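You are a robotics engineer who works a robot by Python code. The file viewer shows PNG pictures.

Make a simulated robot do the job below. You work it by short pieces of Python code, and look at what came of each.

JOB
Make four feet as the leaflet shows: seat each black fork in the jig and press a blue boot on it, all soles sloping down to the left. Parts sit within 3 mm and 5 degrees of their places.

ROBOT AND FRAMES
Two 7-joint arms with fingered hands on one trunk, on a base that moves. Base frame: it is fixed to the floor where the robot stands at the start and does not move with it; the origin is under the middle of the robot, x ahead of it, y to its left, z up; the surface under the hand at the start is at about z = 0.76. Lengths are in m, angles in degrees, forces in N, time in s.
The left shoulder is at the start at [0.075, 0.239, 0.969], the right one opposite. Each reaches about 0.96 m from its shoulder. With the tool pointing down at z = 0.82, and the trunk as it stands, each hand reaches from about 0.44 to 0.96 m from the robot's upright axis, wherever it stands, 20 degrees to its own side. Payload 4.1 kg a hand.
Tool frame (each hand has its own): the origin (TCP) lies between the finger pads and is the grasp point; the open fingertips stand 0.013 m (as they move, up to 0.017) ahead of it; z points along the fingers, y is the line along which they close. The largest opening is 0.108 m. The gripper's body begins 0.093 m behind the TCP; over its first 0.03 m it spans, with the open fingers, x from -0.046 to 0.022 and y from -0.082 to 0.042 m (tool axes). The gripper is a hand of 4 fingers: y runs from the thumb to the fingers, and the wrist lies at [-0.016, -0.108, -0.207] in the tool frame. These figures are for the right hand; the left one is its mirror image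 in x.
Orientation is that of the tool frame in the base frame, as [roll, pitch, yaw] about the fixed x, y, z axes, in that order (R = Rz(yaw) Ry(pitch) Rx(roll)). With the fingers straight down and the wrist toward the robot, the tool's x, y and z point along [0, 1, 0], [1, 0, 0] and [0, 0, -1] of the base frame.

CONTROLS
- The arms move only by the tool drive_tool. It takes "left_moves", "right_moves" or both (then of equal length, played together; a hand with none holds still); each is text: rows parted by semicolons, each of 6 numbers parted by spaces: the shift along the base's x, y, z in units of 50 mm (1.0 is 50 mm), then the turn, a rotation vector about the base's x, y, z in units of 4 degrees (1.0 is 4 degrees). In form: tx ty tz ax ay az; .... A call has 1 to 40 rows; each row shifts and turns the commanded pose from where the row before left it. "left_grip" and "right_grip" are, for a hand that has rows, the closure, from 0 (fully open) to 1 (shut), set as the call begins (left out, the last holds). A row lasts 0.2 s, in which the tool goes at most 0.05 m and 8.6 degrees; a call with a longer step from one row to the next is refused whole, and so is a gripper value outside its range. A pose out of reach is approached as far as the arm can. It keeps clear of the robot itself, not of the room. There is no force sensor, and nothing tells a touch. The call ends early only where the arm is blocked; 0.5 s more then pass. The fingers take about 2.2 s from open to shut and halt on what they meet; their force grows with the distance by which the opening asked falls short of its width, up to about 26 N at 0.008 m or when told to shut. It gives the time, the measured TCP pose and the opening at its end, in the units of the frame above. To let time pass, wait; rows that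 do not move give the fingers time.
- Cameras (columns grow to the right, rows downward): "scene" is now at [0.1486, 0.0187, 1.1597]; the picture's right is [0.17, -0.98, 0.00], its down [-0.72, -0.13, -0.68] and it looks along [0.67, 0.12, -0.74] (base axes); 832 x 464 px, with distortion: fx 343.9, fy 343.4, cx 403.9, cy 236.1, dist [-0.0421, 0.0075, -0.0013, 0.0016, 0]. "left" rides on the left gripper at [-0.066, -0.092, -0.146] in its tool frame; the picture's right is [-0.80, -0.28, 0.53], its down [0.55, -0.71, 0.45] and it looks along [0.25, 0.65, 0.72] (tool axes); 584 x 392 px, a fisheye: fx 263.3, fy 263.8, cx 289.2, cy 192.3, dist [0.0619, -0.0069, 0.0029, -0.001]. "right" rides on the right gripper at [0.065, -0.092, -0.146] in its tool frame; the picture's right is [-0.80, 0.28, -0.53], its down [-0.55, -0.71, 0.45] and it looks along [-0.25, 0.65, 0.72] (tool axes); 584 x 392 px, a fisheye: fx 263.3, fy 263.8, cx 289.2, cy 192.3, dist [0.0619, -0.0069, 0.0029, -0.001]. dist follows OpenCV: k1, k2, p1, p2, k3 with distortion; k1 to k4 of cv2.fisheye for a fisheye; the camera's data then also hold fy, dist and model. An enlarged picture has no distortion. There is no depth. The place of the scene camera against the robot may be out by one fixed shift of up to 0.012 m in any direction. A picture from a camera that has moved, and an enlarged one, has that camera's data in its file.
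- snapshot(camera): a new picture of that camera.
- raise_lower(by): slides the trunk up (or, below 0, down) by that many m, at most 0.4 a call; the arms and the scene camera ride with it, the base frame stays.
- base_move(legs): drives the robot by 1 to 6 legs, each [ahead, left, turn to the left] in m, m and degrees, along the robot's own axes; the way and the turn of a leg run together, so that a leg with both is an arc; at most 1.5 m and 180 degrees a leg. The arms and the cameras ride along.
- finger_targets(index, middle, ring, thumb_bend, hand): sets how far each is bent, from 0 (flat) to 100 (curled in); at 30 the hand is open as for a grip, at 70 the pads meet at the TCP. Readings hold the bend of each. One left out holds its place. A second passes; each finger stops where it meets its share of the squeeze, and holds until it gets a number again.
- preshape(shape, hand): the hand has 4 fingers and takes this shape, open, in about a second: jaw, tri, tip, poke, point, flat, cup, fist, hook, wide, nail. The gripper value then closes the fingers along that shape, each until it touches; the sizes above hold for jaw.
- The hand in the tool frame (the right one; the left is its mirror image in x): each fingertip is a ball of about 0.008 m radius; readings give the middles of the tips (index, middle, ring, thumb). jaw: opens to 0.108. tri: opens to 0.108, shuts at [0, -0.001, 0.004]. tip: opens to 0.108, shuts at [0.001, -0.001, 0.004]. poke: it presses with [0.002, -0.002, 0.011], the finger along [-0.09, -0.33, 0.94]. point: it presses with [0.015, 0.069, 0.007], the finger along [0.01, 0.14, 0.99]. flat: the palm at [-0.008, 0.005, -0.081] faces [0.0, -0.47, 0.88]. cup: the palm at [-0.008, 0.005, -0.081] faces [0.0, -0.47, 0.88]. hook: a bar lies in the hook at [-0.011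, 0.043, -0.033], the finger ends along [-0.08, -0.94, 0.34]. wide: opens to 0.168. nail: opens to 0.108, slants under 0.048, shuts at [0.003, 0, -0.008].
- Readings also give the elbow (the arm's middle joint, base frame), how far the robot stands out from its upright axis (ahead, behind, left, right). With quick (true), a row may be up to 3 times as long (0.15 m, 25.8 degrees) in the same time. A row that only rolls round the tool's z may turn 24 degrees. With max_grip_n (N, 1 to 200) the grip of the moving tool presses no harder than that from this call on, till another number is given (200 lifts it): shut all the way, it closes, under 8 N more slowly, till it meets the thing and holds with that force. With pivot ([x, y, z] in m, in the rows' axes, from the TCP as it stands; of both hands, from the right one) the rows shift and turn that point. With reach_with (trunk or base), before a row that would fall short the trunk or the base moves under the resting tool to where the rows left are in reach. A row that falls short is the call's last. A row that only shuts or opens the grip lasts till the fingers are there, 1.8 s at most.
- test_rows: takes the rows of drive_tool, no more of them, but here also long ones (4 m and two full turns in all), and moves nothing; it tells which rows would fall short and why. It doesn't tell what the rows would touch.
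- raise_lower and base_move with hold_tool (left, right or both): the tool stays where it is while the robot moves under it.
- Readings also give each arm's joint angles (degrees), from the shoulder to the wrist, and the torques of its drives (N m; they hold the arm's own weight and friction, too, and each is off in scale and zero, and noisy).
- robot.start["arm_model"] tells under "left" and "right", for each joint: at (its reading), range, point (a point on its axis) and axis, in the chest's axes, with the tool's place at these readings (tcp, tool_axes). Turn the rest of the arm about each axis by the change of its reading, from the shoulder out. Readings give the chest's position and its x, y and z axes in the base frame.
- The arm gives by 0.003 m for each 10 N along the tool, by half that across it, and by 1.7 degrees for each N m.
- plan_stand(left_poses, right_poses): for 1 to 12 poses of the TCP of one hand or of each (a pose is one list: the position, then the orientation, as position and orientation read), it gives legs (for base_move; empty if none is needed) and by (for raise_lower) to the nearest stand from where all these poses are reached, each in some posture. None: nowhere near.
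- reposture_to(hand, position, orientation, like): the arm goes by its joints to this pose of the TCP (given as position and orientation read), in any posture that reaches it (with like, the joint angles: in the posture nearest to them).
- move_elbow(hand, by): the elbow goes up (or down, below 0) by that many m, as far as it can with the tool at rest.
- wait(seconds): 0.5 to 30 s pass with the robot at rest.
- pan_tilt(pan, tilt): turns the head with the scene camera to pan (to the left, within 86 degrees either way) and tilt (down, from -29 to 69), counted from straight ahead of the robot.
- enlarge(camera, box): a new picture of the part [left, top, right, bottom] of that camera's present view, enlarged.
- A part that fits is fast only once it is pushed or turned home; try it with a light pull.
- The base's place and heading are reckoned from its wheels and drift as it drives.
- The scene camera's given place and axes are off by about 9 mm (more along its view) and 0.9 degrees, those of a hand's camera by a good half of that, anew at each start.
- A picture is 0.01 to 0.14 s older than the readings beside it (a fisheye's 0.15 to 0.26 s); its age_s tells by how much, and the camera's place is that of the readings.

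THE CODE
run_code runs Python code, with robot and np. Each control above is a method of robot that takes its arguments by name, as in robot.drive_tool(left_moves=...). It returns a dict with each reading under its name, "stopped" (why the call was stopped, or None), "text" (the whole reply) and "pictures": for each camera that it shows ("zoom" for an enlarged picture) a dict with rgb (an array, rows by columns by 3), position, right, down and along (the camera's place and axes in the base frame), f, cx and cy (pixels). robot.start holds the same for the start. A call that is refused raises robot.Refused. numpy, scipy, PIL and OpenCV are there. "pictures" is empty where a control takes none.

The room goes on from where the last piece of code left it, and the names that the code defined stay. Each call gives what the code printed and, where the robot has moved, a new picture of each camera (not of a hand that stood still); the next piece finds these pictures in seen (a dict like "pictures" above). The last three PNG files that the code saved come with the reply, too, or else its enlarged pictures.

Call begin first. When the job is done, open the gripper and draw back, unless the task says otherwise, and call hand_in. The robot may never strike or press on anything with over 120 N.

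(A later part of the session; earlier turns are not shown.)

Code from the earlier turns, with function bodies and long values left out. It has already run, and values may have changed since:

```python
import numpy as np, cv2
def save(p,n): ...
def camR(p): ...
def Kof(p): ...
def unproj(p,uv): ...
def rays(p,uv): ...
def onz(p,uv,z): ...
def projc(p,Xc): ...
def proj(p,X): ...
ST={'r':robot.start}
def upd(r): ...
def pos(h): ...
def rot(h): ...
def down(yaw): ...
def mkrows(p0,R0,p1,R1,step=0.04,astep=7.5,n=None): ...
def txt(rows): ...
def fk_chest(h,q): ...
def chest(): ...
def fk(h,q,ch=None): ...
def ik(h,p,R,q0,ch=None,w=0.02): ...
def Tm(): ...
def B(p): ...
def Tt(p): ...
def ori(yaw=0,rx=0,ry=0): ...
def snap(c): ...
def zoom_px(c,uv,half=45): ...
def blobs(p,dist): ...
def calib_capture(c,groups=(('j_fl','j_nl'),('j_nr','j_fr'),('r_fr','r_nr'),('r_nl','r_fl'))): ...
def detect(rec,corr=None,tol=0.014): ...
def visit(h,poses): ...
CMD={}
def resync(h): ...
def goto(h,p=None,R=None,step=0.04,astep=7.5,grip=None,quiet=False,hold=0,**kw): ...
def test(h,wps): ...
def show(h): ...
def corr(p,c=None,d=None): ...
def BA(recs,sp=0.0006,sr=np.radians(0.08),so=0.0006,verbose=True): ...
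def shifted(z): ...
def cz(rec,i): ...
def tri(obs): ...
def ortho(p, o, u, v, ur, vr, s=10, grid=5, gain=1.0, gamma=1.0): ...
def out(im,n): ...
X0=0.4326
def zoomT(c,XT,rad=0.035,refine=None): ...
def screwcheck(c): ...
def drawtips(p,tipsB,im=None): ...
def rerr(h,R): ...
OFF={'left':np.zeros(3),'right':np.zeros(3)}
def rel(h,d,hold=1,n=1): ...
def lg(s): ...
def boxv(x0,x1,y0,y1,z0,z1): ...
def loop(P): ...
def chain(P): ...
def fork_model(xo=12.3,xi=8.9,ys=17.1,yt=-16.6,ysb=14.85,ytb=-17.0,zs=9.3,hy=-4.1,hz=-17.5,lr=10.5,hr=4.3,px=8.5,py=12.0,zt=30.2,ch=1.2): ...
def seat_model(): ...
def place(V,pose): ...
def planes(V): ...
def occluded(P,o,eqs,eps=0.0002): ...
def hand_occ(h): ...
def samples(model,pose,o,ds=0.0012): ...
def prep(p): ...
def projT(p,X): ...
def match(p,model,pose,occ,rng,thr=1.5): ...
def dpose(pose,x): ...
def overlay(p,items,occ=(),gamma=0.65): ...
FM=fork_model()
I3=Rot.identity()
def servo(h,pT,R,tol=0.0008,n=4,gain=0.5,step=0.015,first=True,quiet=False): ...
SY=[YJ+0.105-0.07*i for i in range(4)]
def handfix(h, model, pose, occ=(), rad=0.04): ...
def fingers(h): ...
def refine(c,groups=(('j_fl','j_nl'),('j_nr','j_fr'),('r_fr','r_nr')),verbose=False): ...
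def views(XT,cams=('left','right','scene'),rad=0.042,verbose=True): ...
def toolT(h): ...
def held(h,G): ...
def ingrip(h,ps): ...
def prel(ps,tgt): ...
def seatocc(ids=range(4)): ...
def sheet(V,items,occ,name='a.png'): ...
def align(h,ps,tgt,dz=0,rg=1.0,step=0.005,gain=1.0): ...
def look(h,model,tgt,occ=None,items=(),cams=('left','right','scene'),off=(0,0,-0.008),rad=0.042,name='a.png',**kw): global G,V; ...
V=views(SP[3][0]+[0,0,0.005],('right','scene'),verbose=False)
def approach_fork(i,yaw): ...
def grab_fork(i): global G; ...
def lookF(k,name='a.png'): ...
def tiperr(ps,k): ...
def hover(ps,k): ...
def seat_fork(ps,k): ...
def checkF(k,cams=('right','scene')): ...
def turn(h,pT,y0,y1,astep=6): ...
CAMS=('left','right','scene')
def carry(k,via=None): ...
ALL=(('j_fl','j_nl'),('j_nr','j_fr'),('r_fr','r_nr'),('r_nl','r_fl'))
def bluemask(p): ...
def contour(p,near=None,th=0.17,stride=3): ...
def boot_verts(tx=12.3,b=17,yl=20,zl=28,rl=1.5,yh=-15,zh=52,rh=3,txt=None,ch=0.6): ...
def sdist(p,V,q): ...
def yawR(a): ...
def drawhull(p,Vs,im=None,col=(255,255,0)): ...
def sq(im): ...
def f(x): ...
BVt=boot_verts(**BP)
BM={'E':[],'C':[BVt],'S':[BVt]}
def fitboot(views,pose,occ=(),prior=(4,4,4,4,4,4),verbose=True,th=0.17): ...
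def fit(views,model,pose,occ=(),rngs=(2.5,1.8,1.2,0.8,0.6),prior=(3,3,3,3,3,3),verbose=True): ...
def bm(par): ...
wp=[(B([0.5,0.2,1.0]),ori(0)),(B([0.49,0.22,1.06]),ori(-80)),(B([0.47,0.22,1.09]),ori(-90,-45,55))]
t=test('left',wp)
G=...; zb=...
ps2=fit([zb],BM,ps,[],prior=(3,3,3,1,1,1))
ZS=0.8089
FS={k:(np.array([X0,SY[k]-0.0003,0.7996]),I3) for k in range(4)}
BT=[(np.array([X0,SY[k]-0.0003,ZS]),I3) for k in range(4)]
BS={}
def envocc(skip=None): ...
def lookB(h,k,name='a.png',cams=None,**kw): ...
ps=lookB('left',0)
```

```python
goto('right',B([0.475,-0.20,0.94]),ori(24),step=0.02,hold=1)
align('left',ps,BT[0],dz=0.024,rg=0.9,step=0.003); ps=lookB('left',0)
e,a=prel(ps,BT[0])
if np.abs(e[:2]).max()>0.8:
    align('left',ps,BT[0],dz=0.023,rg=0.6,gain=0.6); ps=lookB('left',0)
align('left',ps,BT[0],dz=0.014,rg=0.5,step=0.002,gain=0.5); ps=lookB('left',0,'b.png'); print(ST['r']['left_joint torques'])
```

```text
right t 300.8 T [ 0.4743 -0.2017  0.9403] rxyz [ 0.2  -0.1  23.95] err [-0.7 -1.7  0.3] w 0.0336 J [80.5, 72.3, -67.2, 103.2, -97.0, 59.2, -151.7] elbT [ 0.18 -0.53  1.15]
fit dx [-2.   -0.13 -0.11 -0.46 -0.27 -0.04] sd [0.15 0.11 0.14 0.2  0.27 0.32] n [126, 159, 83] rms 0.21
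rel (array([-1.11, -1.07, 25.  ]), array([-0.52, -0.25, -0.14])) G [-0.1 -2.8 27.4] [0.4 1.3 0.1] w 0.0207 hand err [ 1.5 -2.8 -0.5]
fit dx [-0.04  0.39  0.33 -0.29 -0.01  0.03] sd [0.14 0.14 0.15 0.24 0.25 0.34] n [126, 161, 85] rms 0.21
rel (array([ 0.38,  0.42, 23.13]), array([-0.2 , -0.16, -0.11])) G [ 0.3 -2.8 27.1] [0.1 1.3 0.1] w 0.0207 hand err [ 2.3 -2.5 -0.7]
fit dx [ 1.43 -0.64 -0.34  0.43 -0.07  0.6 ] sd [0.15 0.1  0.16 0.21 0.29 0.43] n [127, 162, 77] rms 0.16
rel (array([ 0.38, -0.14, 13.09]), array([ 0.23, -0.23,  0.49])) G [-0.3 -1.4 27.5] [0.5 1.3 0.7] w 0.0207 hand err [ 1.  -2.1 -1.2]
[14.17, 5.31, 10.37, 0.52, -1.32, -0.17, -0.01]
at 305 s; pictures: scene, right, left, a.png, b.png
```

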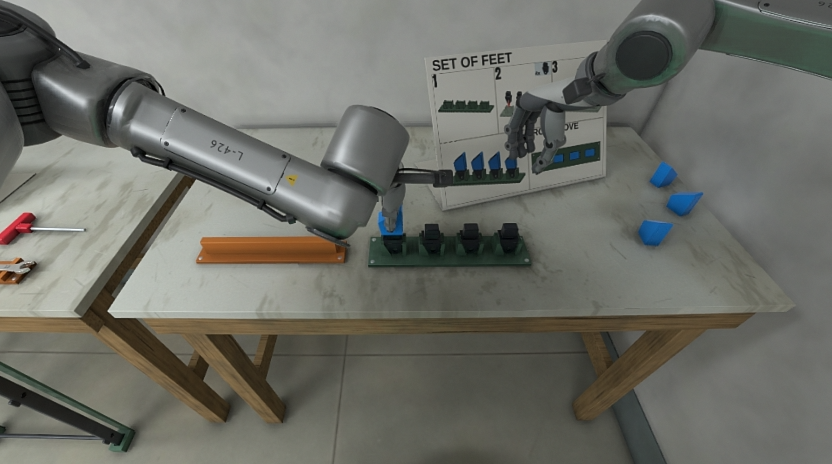

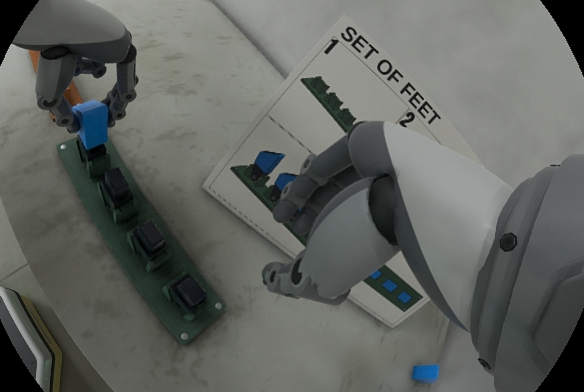

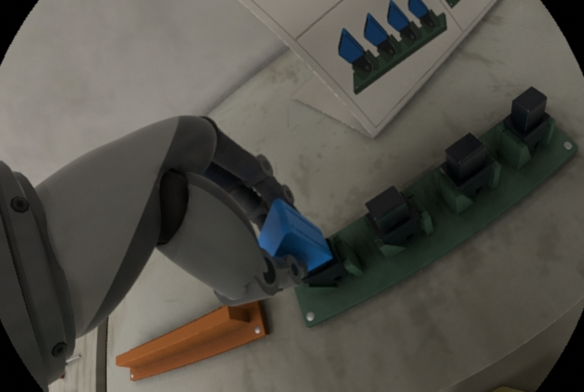

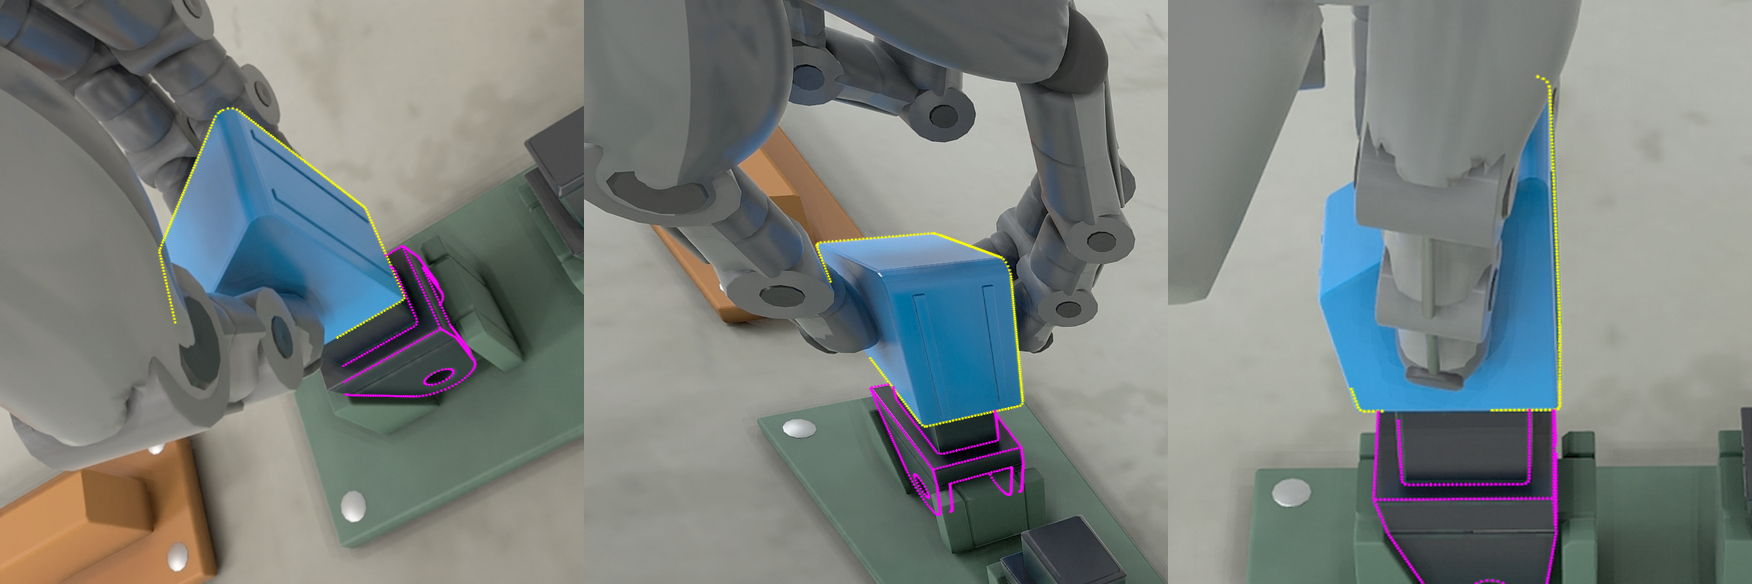

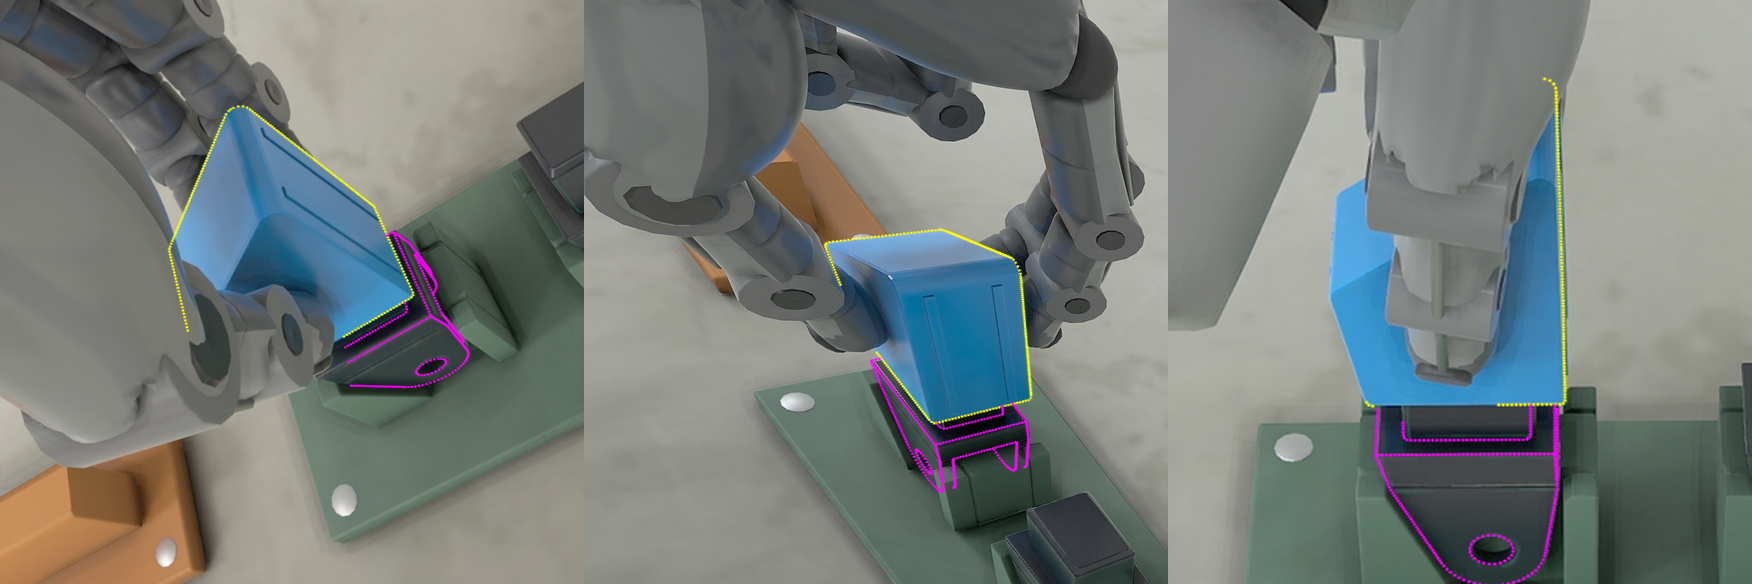

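```python
def jac(h):
    q=np.array(ST['r'][h+'_joint angles']); p0=fk(h,q)[0]
    return np.array([Tt(fk(h,q+np.eye(7)[i]*0.1)[0]-p0)/np.radians(0.1) for i in range(7)])
TQ0={}
def tare(h): TQ0[h]=np.array(ST['r'][h+'_joint torques'])
def force(h):
    d=np.array(ST['r'][h+'_joint torques'])-TQ0[h]; w=1/np.array([1,1,1,0.6,0.25,0.2,0.15])
    return -np.linalg.lstsq(jac(h)*w[:,None],d*w,rcond=None)[0].round(1)
tare('left')
for i in range(3):
    rel('left',[0,0,-4.5],n=3); ps=lookB('left',0,verbose=False); print('F',force('left'))
```

```text
rel (array([ 0.35, -1.14,  8.27]), array([ 0.  , -0.22, -0.28])) G [-0.4 -1.5 26.3] [ 0.3  1.3 -0. ] w 0.0207 hand err [ 1.2 -3.1 -2.7]
F [ 0.4 -0.2 -0.1]
rel (array([ 0.22, -0.63,  4.89]), array([ 0.03, -0.17, -0.26])) G [-0.  -2.2 27.6] [ 0.3  1.3 -0. ] w 0.0207 hand err [ 1.6 -2.9 -0.3]
F [ 1.  -0.3 -0.9]
rel (array([-0.78, -0.83,  0.26]), array([ 0.07, -0.16, -0.14])) G [-0.3 -3.3 27. ] [0.4 1.3 0.1] w 0.0207 hand err [ 1.8 -2.8 -1. ]
F [ 0.8 -0.4 -0.8]
at 309 s; pictures: scene, left, a.png
```

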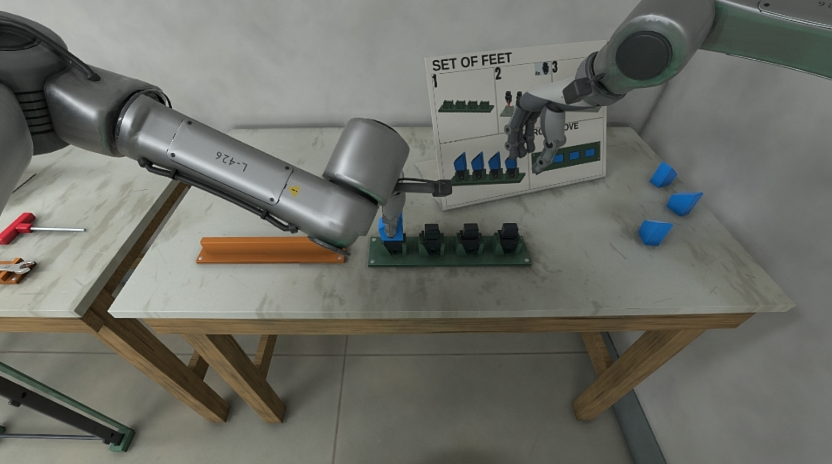

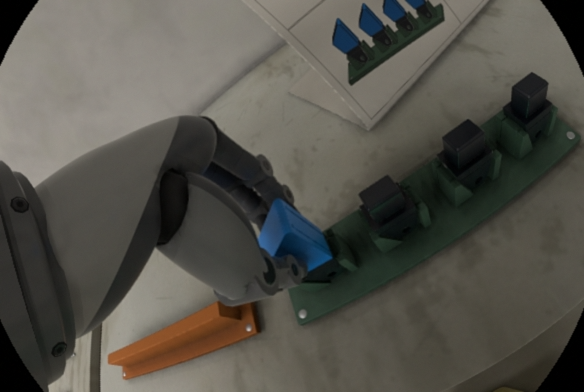

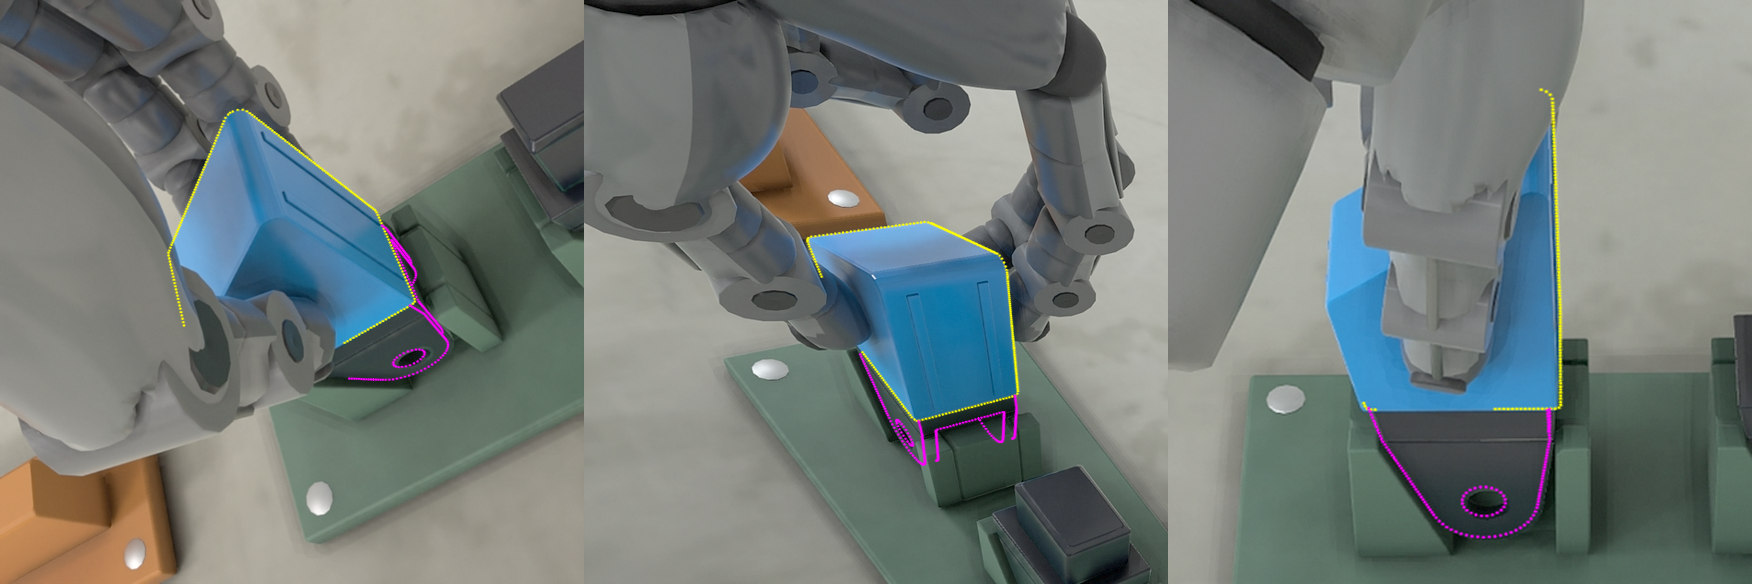

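```python
rel('left',[0.3,0.5,-3],n=3); ps=lookB('left',0,verbose=False); print('F',force('left'))
for i in range(3):
    rel('left',[0,0,-3],n=3); ps=lookB('left',0,verbose=False); F=force('left'); print('F',F); fingers('left')
    if abs(F[2])>28 or np.abs(prel(ps,BT[0])[1]).max()>3: break
```

```text
rel (array([-0.2 , -0.55, -0.32]), array([-0.01, -0.21, -0.32])) G [ 0.3 -2.  26.6] [ 0.4  1.4 -0.1] w 0.0207 hand err [ 0.8 -3.6  1. ]
F [ 0.7 -0.6  4.6]
rel (array([-0.05, -0.94, -0.18]), array([ 0.06,  0.08, -1.51])) G [-0.2 -2.3 26. ] [ 0.4  1.7 -1.3] w 0.0209 hand err [ 1.2 -3.5  3.6]
F [-0.6  0.1  8.6]
left w 0.0209 bend [64.0, 64.0, 100.0, 59.0] tips [[-9.8, 15.8, 4.1], [7.6, 16.7, 4.0], [27.0, -5.0, -70.7], [-0.1, -20.4, 2.1]]
rel (array([ 0.01, -0.82, -0.5 ]), array([ 0.05,  0.15, -1.46])) G [-0.9 -2.5 25.9] [ 0.4  1.9 -1.3] w 0.0209 hand err [ 1.4 -2.7  6.2]
F [-1.6  1.  14.6]
left w 0.0209 bend [64.0, 64.0, 100.0, 59.0] tips [[-9.8, 15.8, 4.1], [7.6, 16.7, 4.0], [27.0, -5.0, -70.7], [-0.1, -20.4, 2.1]]
rel (array([ 0.1 , -0.95, -0.45]), array([ 0.18,  0.31, -1.41])) G [-0.7 -2.5 25.5] [ 0.8  2.1 -1.2] w 0.0209 hand err [ 1.5 -2.9  8.8]
F [-1.8  1.  19.9]
left w 0.0209 bend [64.0, 64.0, 100.0, 59.0] tips [[-9.8, 15.8, 4.1], [7.6, 16.7, 4.0], [27.0, -5.0, -70.7], [-0.1, -20.4, 2.1]]
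at 314 s; pictures: scene, a.png
```

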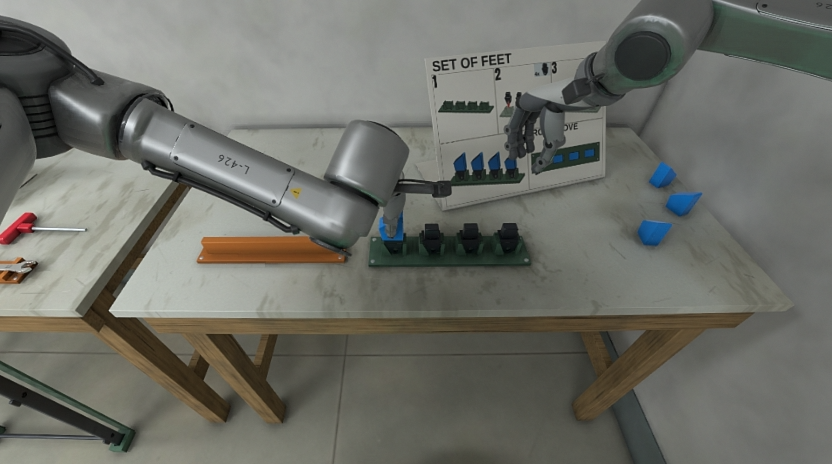

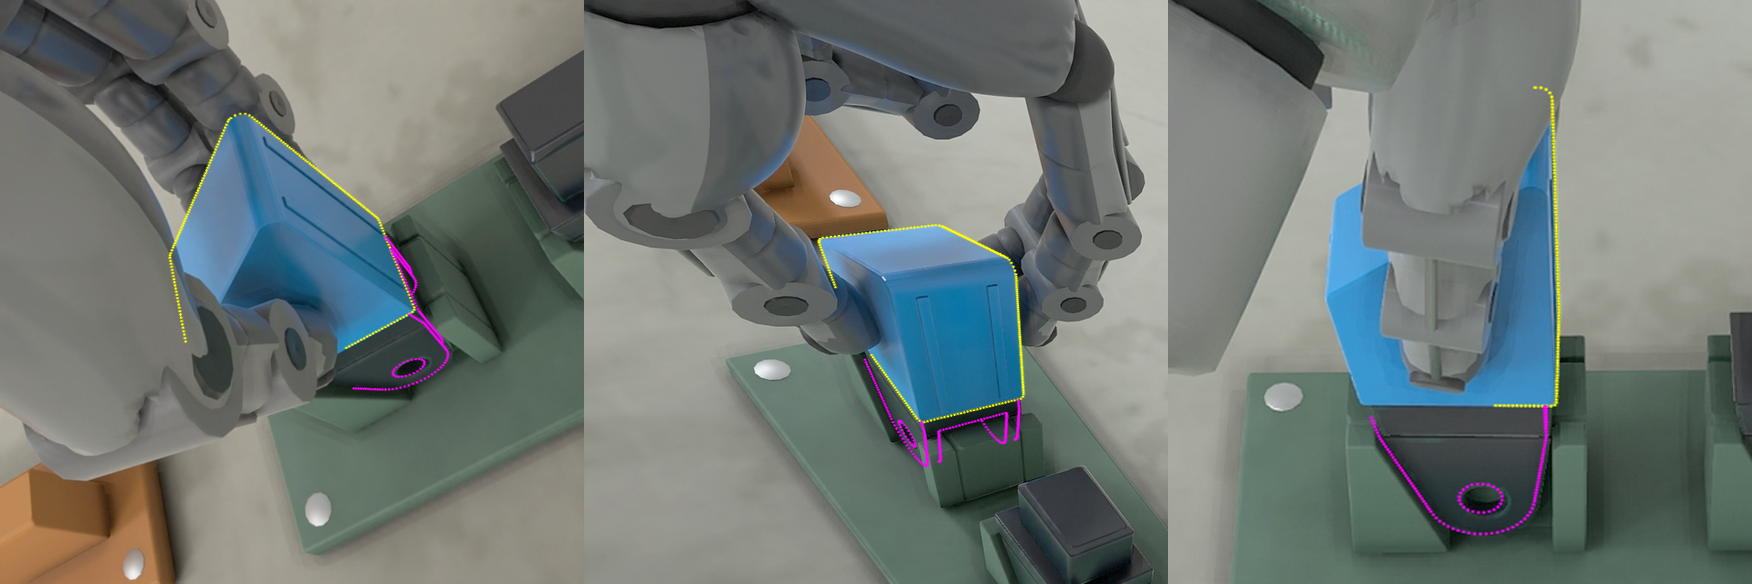

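```python
def forknow(k,h,bps):
    occ=seatocc()+[place(BVt,bps)]+hand_occ(h)
    p0=(FS[k][0]+[0,0,0],I3)
    return prel(fit(list(V.values()),FM,p0,occ,rngs=(3.5,2.5,1.5,1,0.6),verbose=False,prior=(1,1,3,1,1,1)),FS[k])
rel('left',[0,0,10],n=5); ps=lookB('left',0,verbose=False); print('F',force('left'),'fork',forknow(0,'left',ps))
rel('left',[0,0,3.5],n=3); ps=lookB('left',0,verbose=False,name='b.png'); print('F',force('left'),'fork',forknow(0,'left',ps))
```

```text
rel (array([ 0.19, -0.65, -0.37]), array([-0.23,  0.49, -1.2 ])) G [-0.2 -2.8 27.3] [ 0.1  2.  -0.9] w 0.0199 hand err [ 2.  -3.3  0.7]
F [-0.4 -0.3  2.5] fork (array([ 0.28, -1.03, -0.97]), array([-0.06, -0.33, -0.86]))
rel (array([ 0.19, -1.12,  1.13]), array([-0.11,  0.56, -1.2 ])) G [-1.8 -3.4 27.5] [ 0.2  2.  -0.9] w 0.0197 hand err [ 2.6 -2.1 -1.1]
F [-0.9  0.1 -1.6] fork (array([ 0.31, -1.4 ,  0.39]), array([-0.14, -0.07, -0.73]))
at 317 s; pictures: scene, left, a.png, b.png
```

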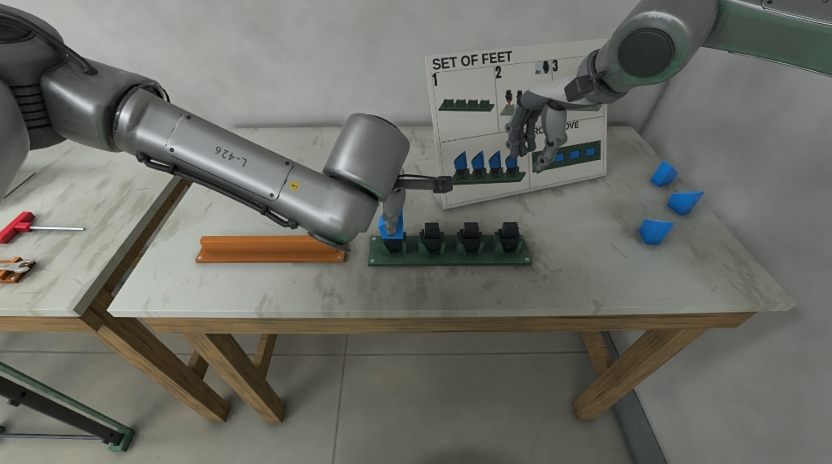

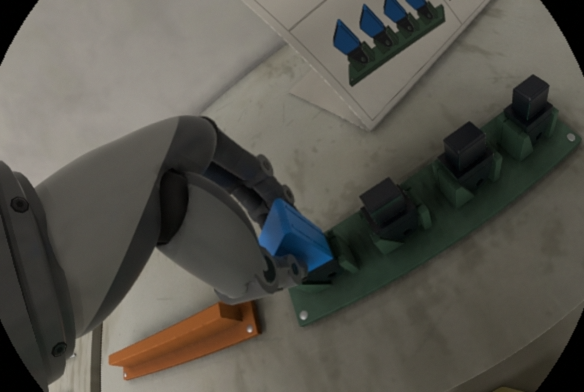

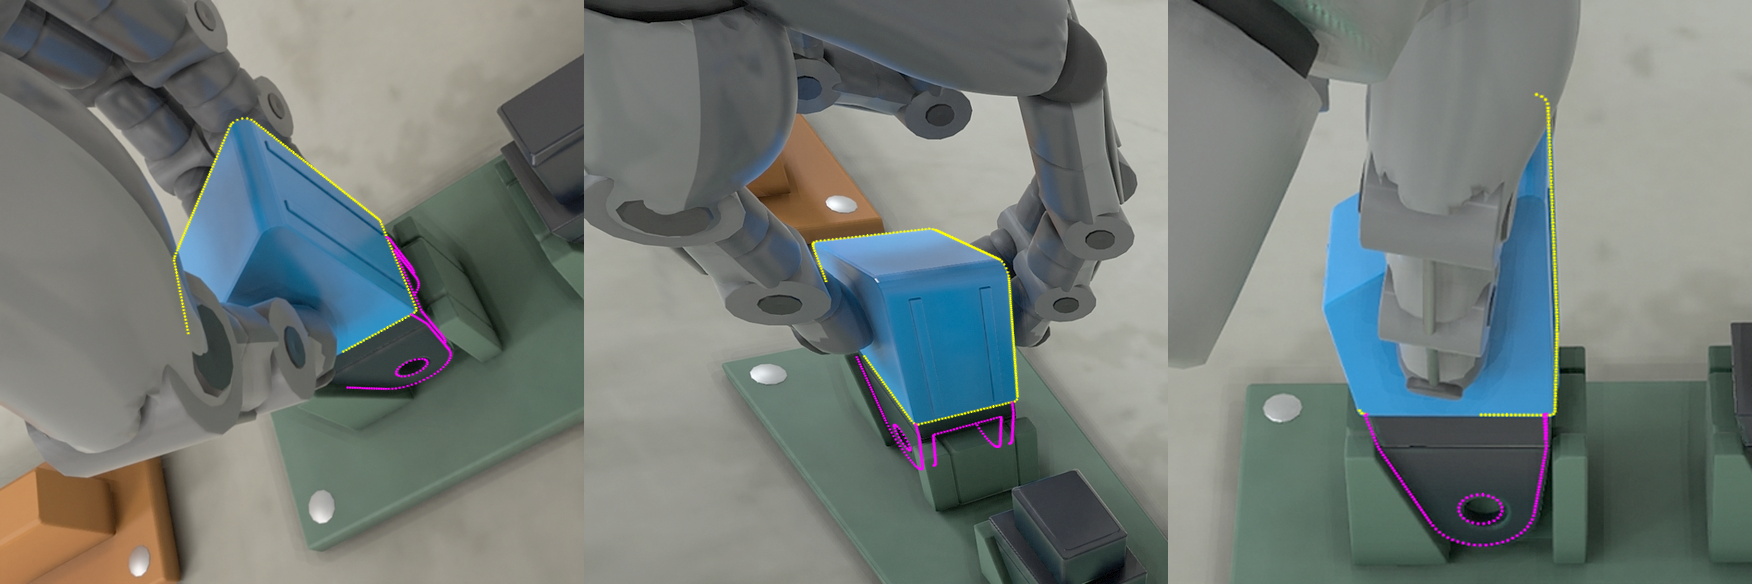

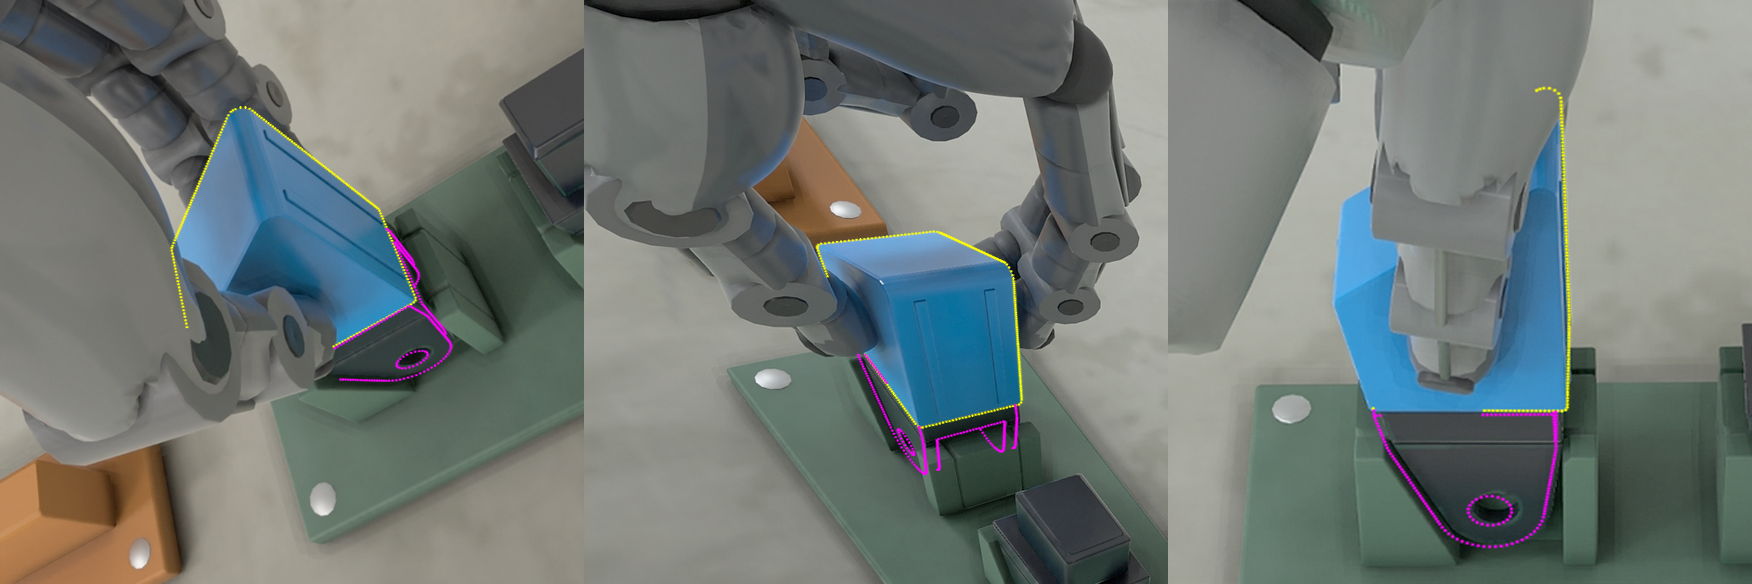

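```python
def forknow(k,h,bps):
    occ=seatocc()+[place(BVt,bps)]+hand_occ(h); res=[]
    for p0 in (FS[k],(bps[0]-bps[1].apply([0,0,0.0093]),bps[1])):
        ps=fit(list(V.values()),FM,p0,occ,rngs=(2,1.5,1,0.6),verbose=True,prior=(1,1,3,1,1,1)); res.append(prel(ps,FS[k])[0])
    return res
rel('left',[0,0.5,3],n=3); ps=lookB('left',0,verbose=False,name='b.png'); print('F',force('left'),'fork',forknow(0,'left',ps))
```

```text
rel (array([ 0.09, -1.28,  4.66]), array([-0.94,  0.22, -0.64])) G [-1.6 -1.3 26.1] [-0.5  1.7 -0.5] w 0.0197 hand err [ 0.4 -2.9 -2. ]
fit dx [-0.18 -1.08  2.64 -0.59  1.48  1.36] sd [0.12 0.13 0.36 0.54 0.4  0.36] n [98, 106, 69] rms 0.24
fit dx [ 0.25 -0.07 -0.77 -0.15 -0.66  0.24] sd [0.1  0.1  0.24 0.51 0.35 0.32] n [116, 88, 88] rms 0.21
F [-0.6 -0.1 -0. ] fork [array([-0.18, -1.08,  2.64]), array([ 0.3 , -1.5 ,  3.89])]
at 318 s; pictures: scene, left, b.png
```

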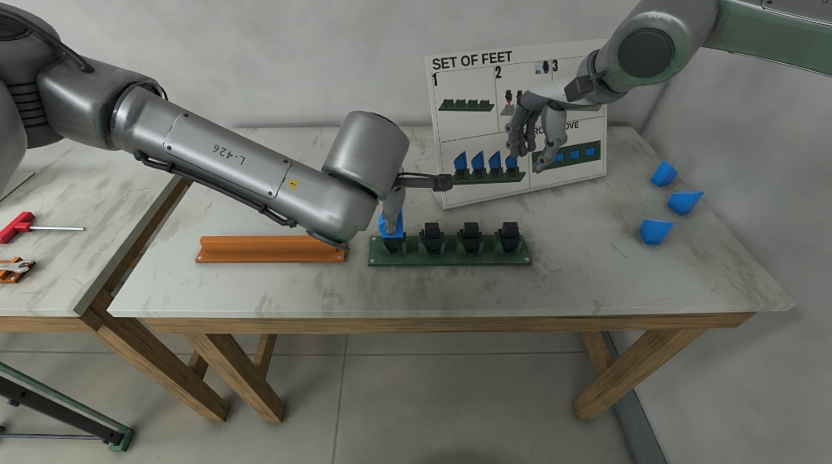

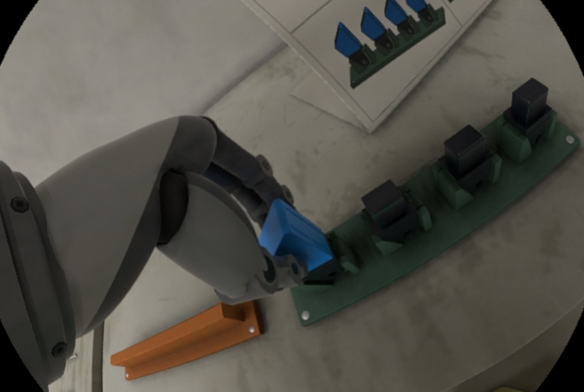

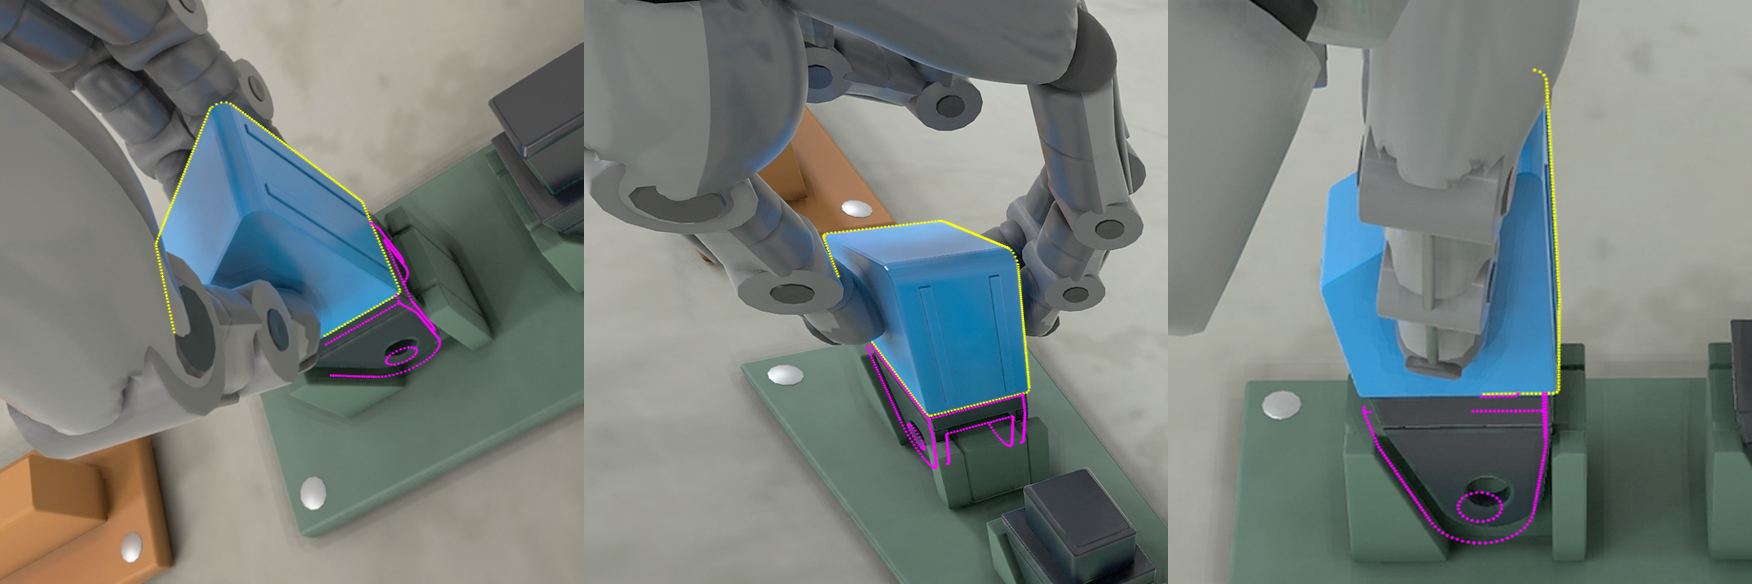

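```python
tg=(BT[0][0]+[0,0.0005,0],I3)
align('left',ps,tg,dz=0.0015,rg=0.7,step=0.002); ps=lookB('left',0,verbose=False)
align('left',ps,tg,dz=-0.005,rg=0.5,step=0.002,gain=0.5); ps=lookB('left',0,verbose=False); print('F',force('left'))
e,a=prel(ps,BT[0])
if e[2]<0.3 and np.abs(e[:2]).max()<1.2:
    rel('left',[0,0,3.5],n=2)
    goto('left',grip=0.5,quiet=True,hold=2); fingers('left')
    goto('left',CMD['left'][0]+[0,0,0.085],step=0.012,hold=1,quiet=True)
    goto('left',B([0.46,0.16,0.94]),ori(),step=0.03,hold=2)
    def checkB(k,cams=('left','right','scene')):
        global V
        V=views(BT[k][0]+[0,0,0.012],cams,rad=0.055,verbose=False)
        BS[k]=fit(list(V.values()),BM,BT[k],envocc(k)); print('boot',k,prel(BS[k],BT[k]))
        oc=seatocc()+[place(BVt,p) for p in BS.values()]
        f_=fit(list(V.values()),FM,FS[k],oc); print('fork',k,prel(f_,FS[k]))
        sheet(V,[(BM,BS[k]),(FM,f_)],seatocc(),'b.png')
    checkB(0)
```

```text
rel (array([0.03, 0.88, 1.3 ]), array([-1.07,  0.24,  0.25])) G [-2.3 -2.5 27. ] [-1.3  1.6  0. ] w 0.0199 hand err [ 1.8 -1.8 -1.3]
rel (array([-0.03,  0.44, -0.31]), array([-0.45,  0.  , -0.06])) G [-1.9 -2.7 26.2] [-1.   1.6 -0.1] w 0.0203 hand err [ 1.9 -2.3  2.6]
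F [-0.1 -4.5  8.9]
left w 0.0544 bend [50.0, 50.0, 95.0, 49.0] tips [[-8.6, 34.5, 3.7], [9.6, 33.6, 4.0], [26.3, -8.4, -59.9], [3.6, -34.6, 3.2]]
left t 328.9 T [0.4589 0.157  0.9368] rxyz [ 0.1  -0.3  -0.05] err [-1.1 -3.  -3.2] w 0.0544 J [97.1, 67.8, -92.7, 131.6, 58.5, -70.6, 94.0] elbT [0.21 0.49 1.21]
fit dx [-0.14  0.12 -0.47  0.31  0.24 -0.09] sd [0.07 0.09 0.09 0.19 0.15 0.18] n [184, 182, 183] rms 0.18
boot 0 (array([-0.14,  0.12, -0.47]), array([ 0.31,  0.24, -0.09]))
fit dx [-0.06 -0.64 -0.51  0.02 -0.41  0.08] sd [0.1  0.12 0.22 0.59 0.33 0.36] n [69, 64, 102] rms 0.16
fork 0 (array([-0.06, -0.64, -0.51]), array([ 0.02, -0.41,  0.08]))
at 329 s; pictures: scene, left, a.png, b.png
```

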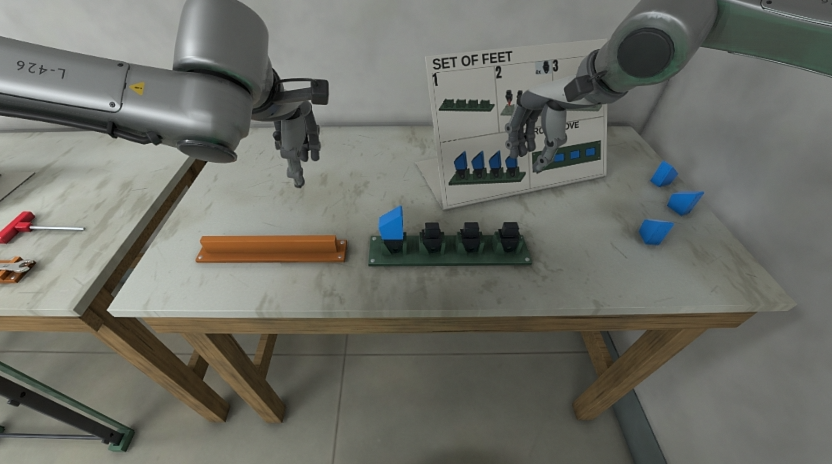

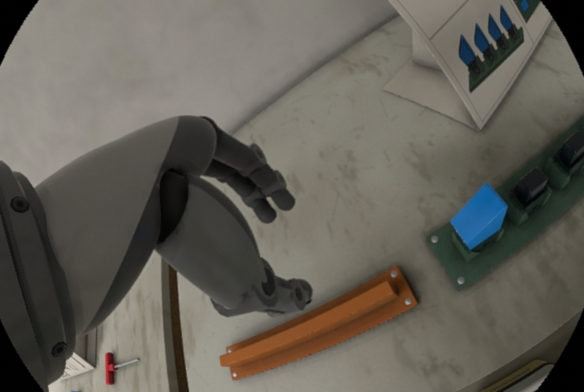

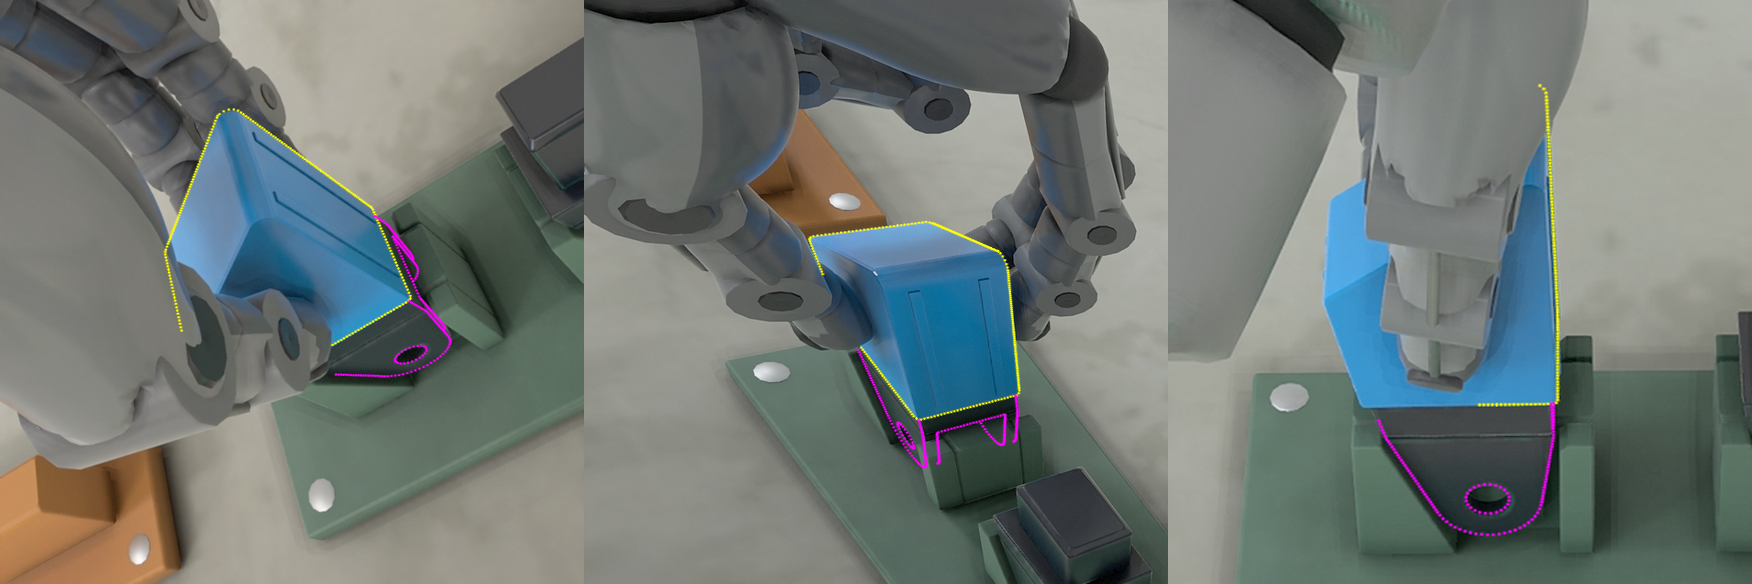

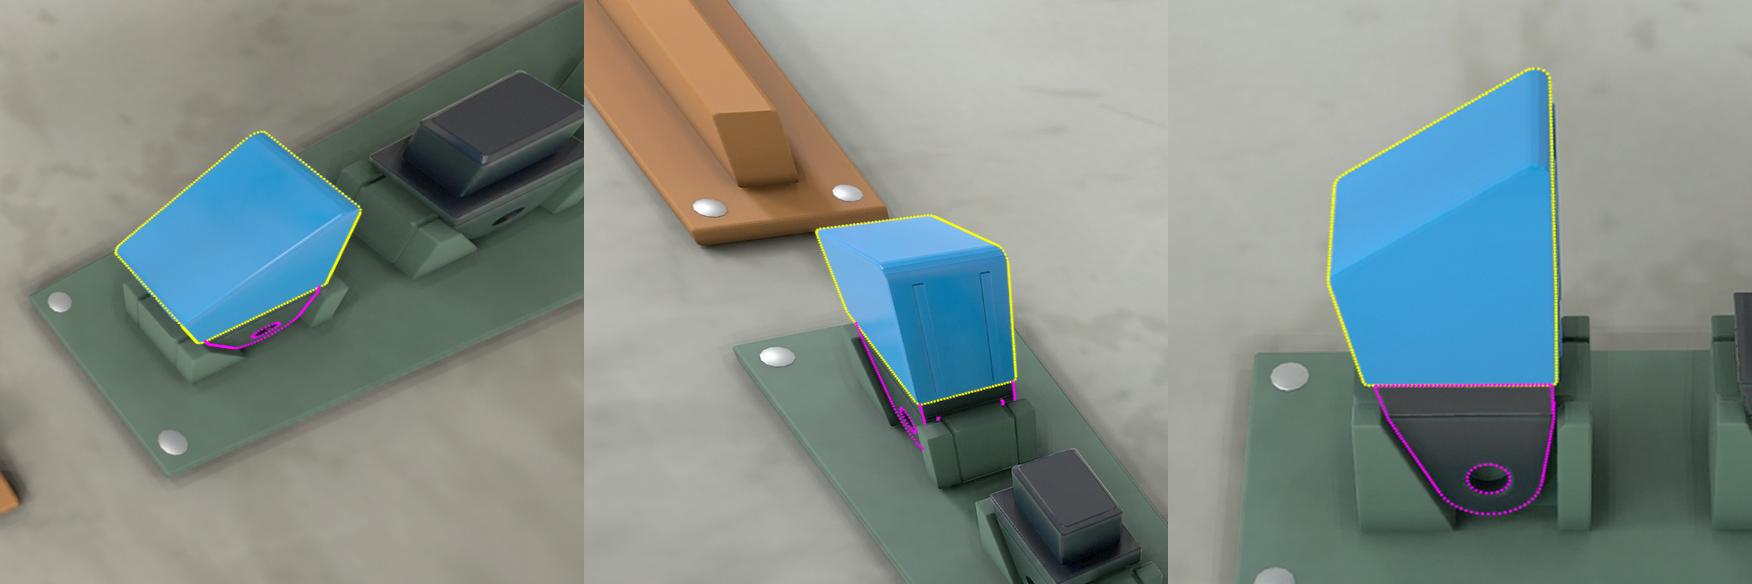

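```python
resync('right')
goto('right',B([0.46,-0.40,0.94]),ori(-10),step=0.03,hold=1)
upd(robot.preshape(shape='tri',hand='right')); goto('right',grip=0.7,hold=2,quiet=True)
B0=[np.array([0.468,-0.515,0.76]),np.array([0.565,-0.63,0.76]),np.array([0.665,-0.64,0.76])]
eS=refine('scene',ALL,verbose=True); eR=refine('right',ALL,verbose=True)
RV=[[zoomT(c,b+[0,0,0.025],rad=0.05,refine=e) for c,e in (('right',eR),('scene',eS))] for b in B0]
out(np.vstack([np.hstack([sq(np.asarray(v[j]['rgb'])) for v in RV]) for j in (0,1)]),'a.png')
```

```text
right t 331.0 T [ 0.46   -0.3993  0.9384] rxyz [-0.1   0.   -9.85] err [-0.   0.7 -1.6] w 0.0336 J [76.6, 90.6, -69.1, 103.2, -102.6, 62.3, -134.3] elbT [ 0.08 -0.58  1.17]
scene ['j_fl', 'j_nl', 'j_nr', 'r_fr', 'r_nr', 'r_nl'] [ 0.   -0.    0.01] [ 0.1 -0.   0. ] res 0.3
right ['j_nr', 'j_fr'] [-0.07  0.02 -0.07] [0.2 1.3 0.1] res 0.4
at 334 s; pictures: scene, right, a.png
```

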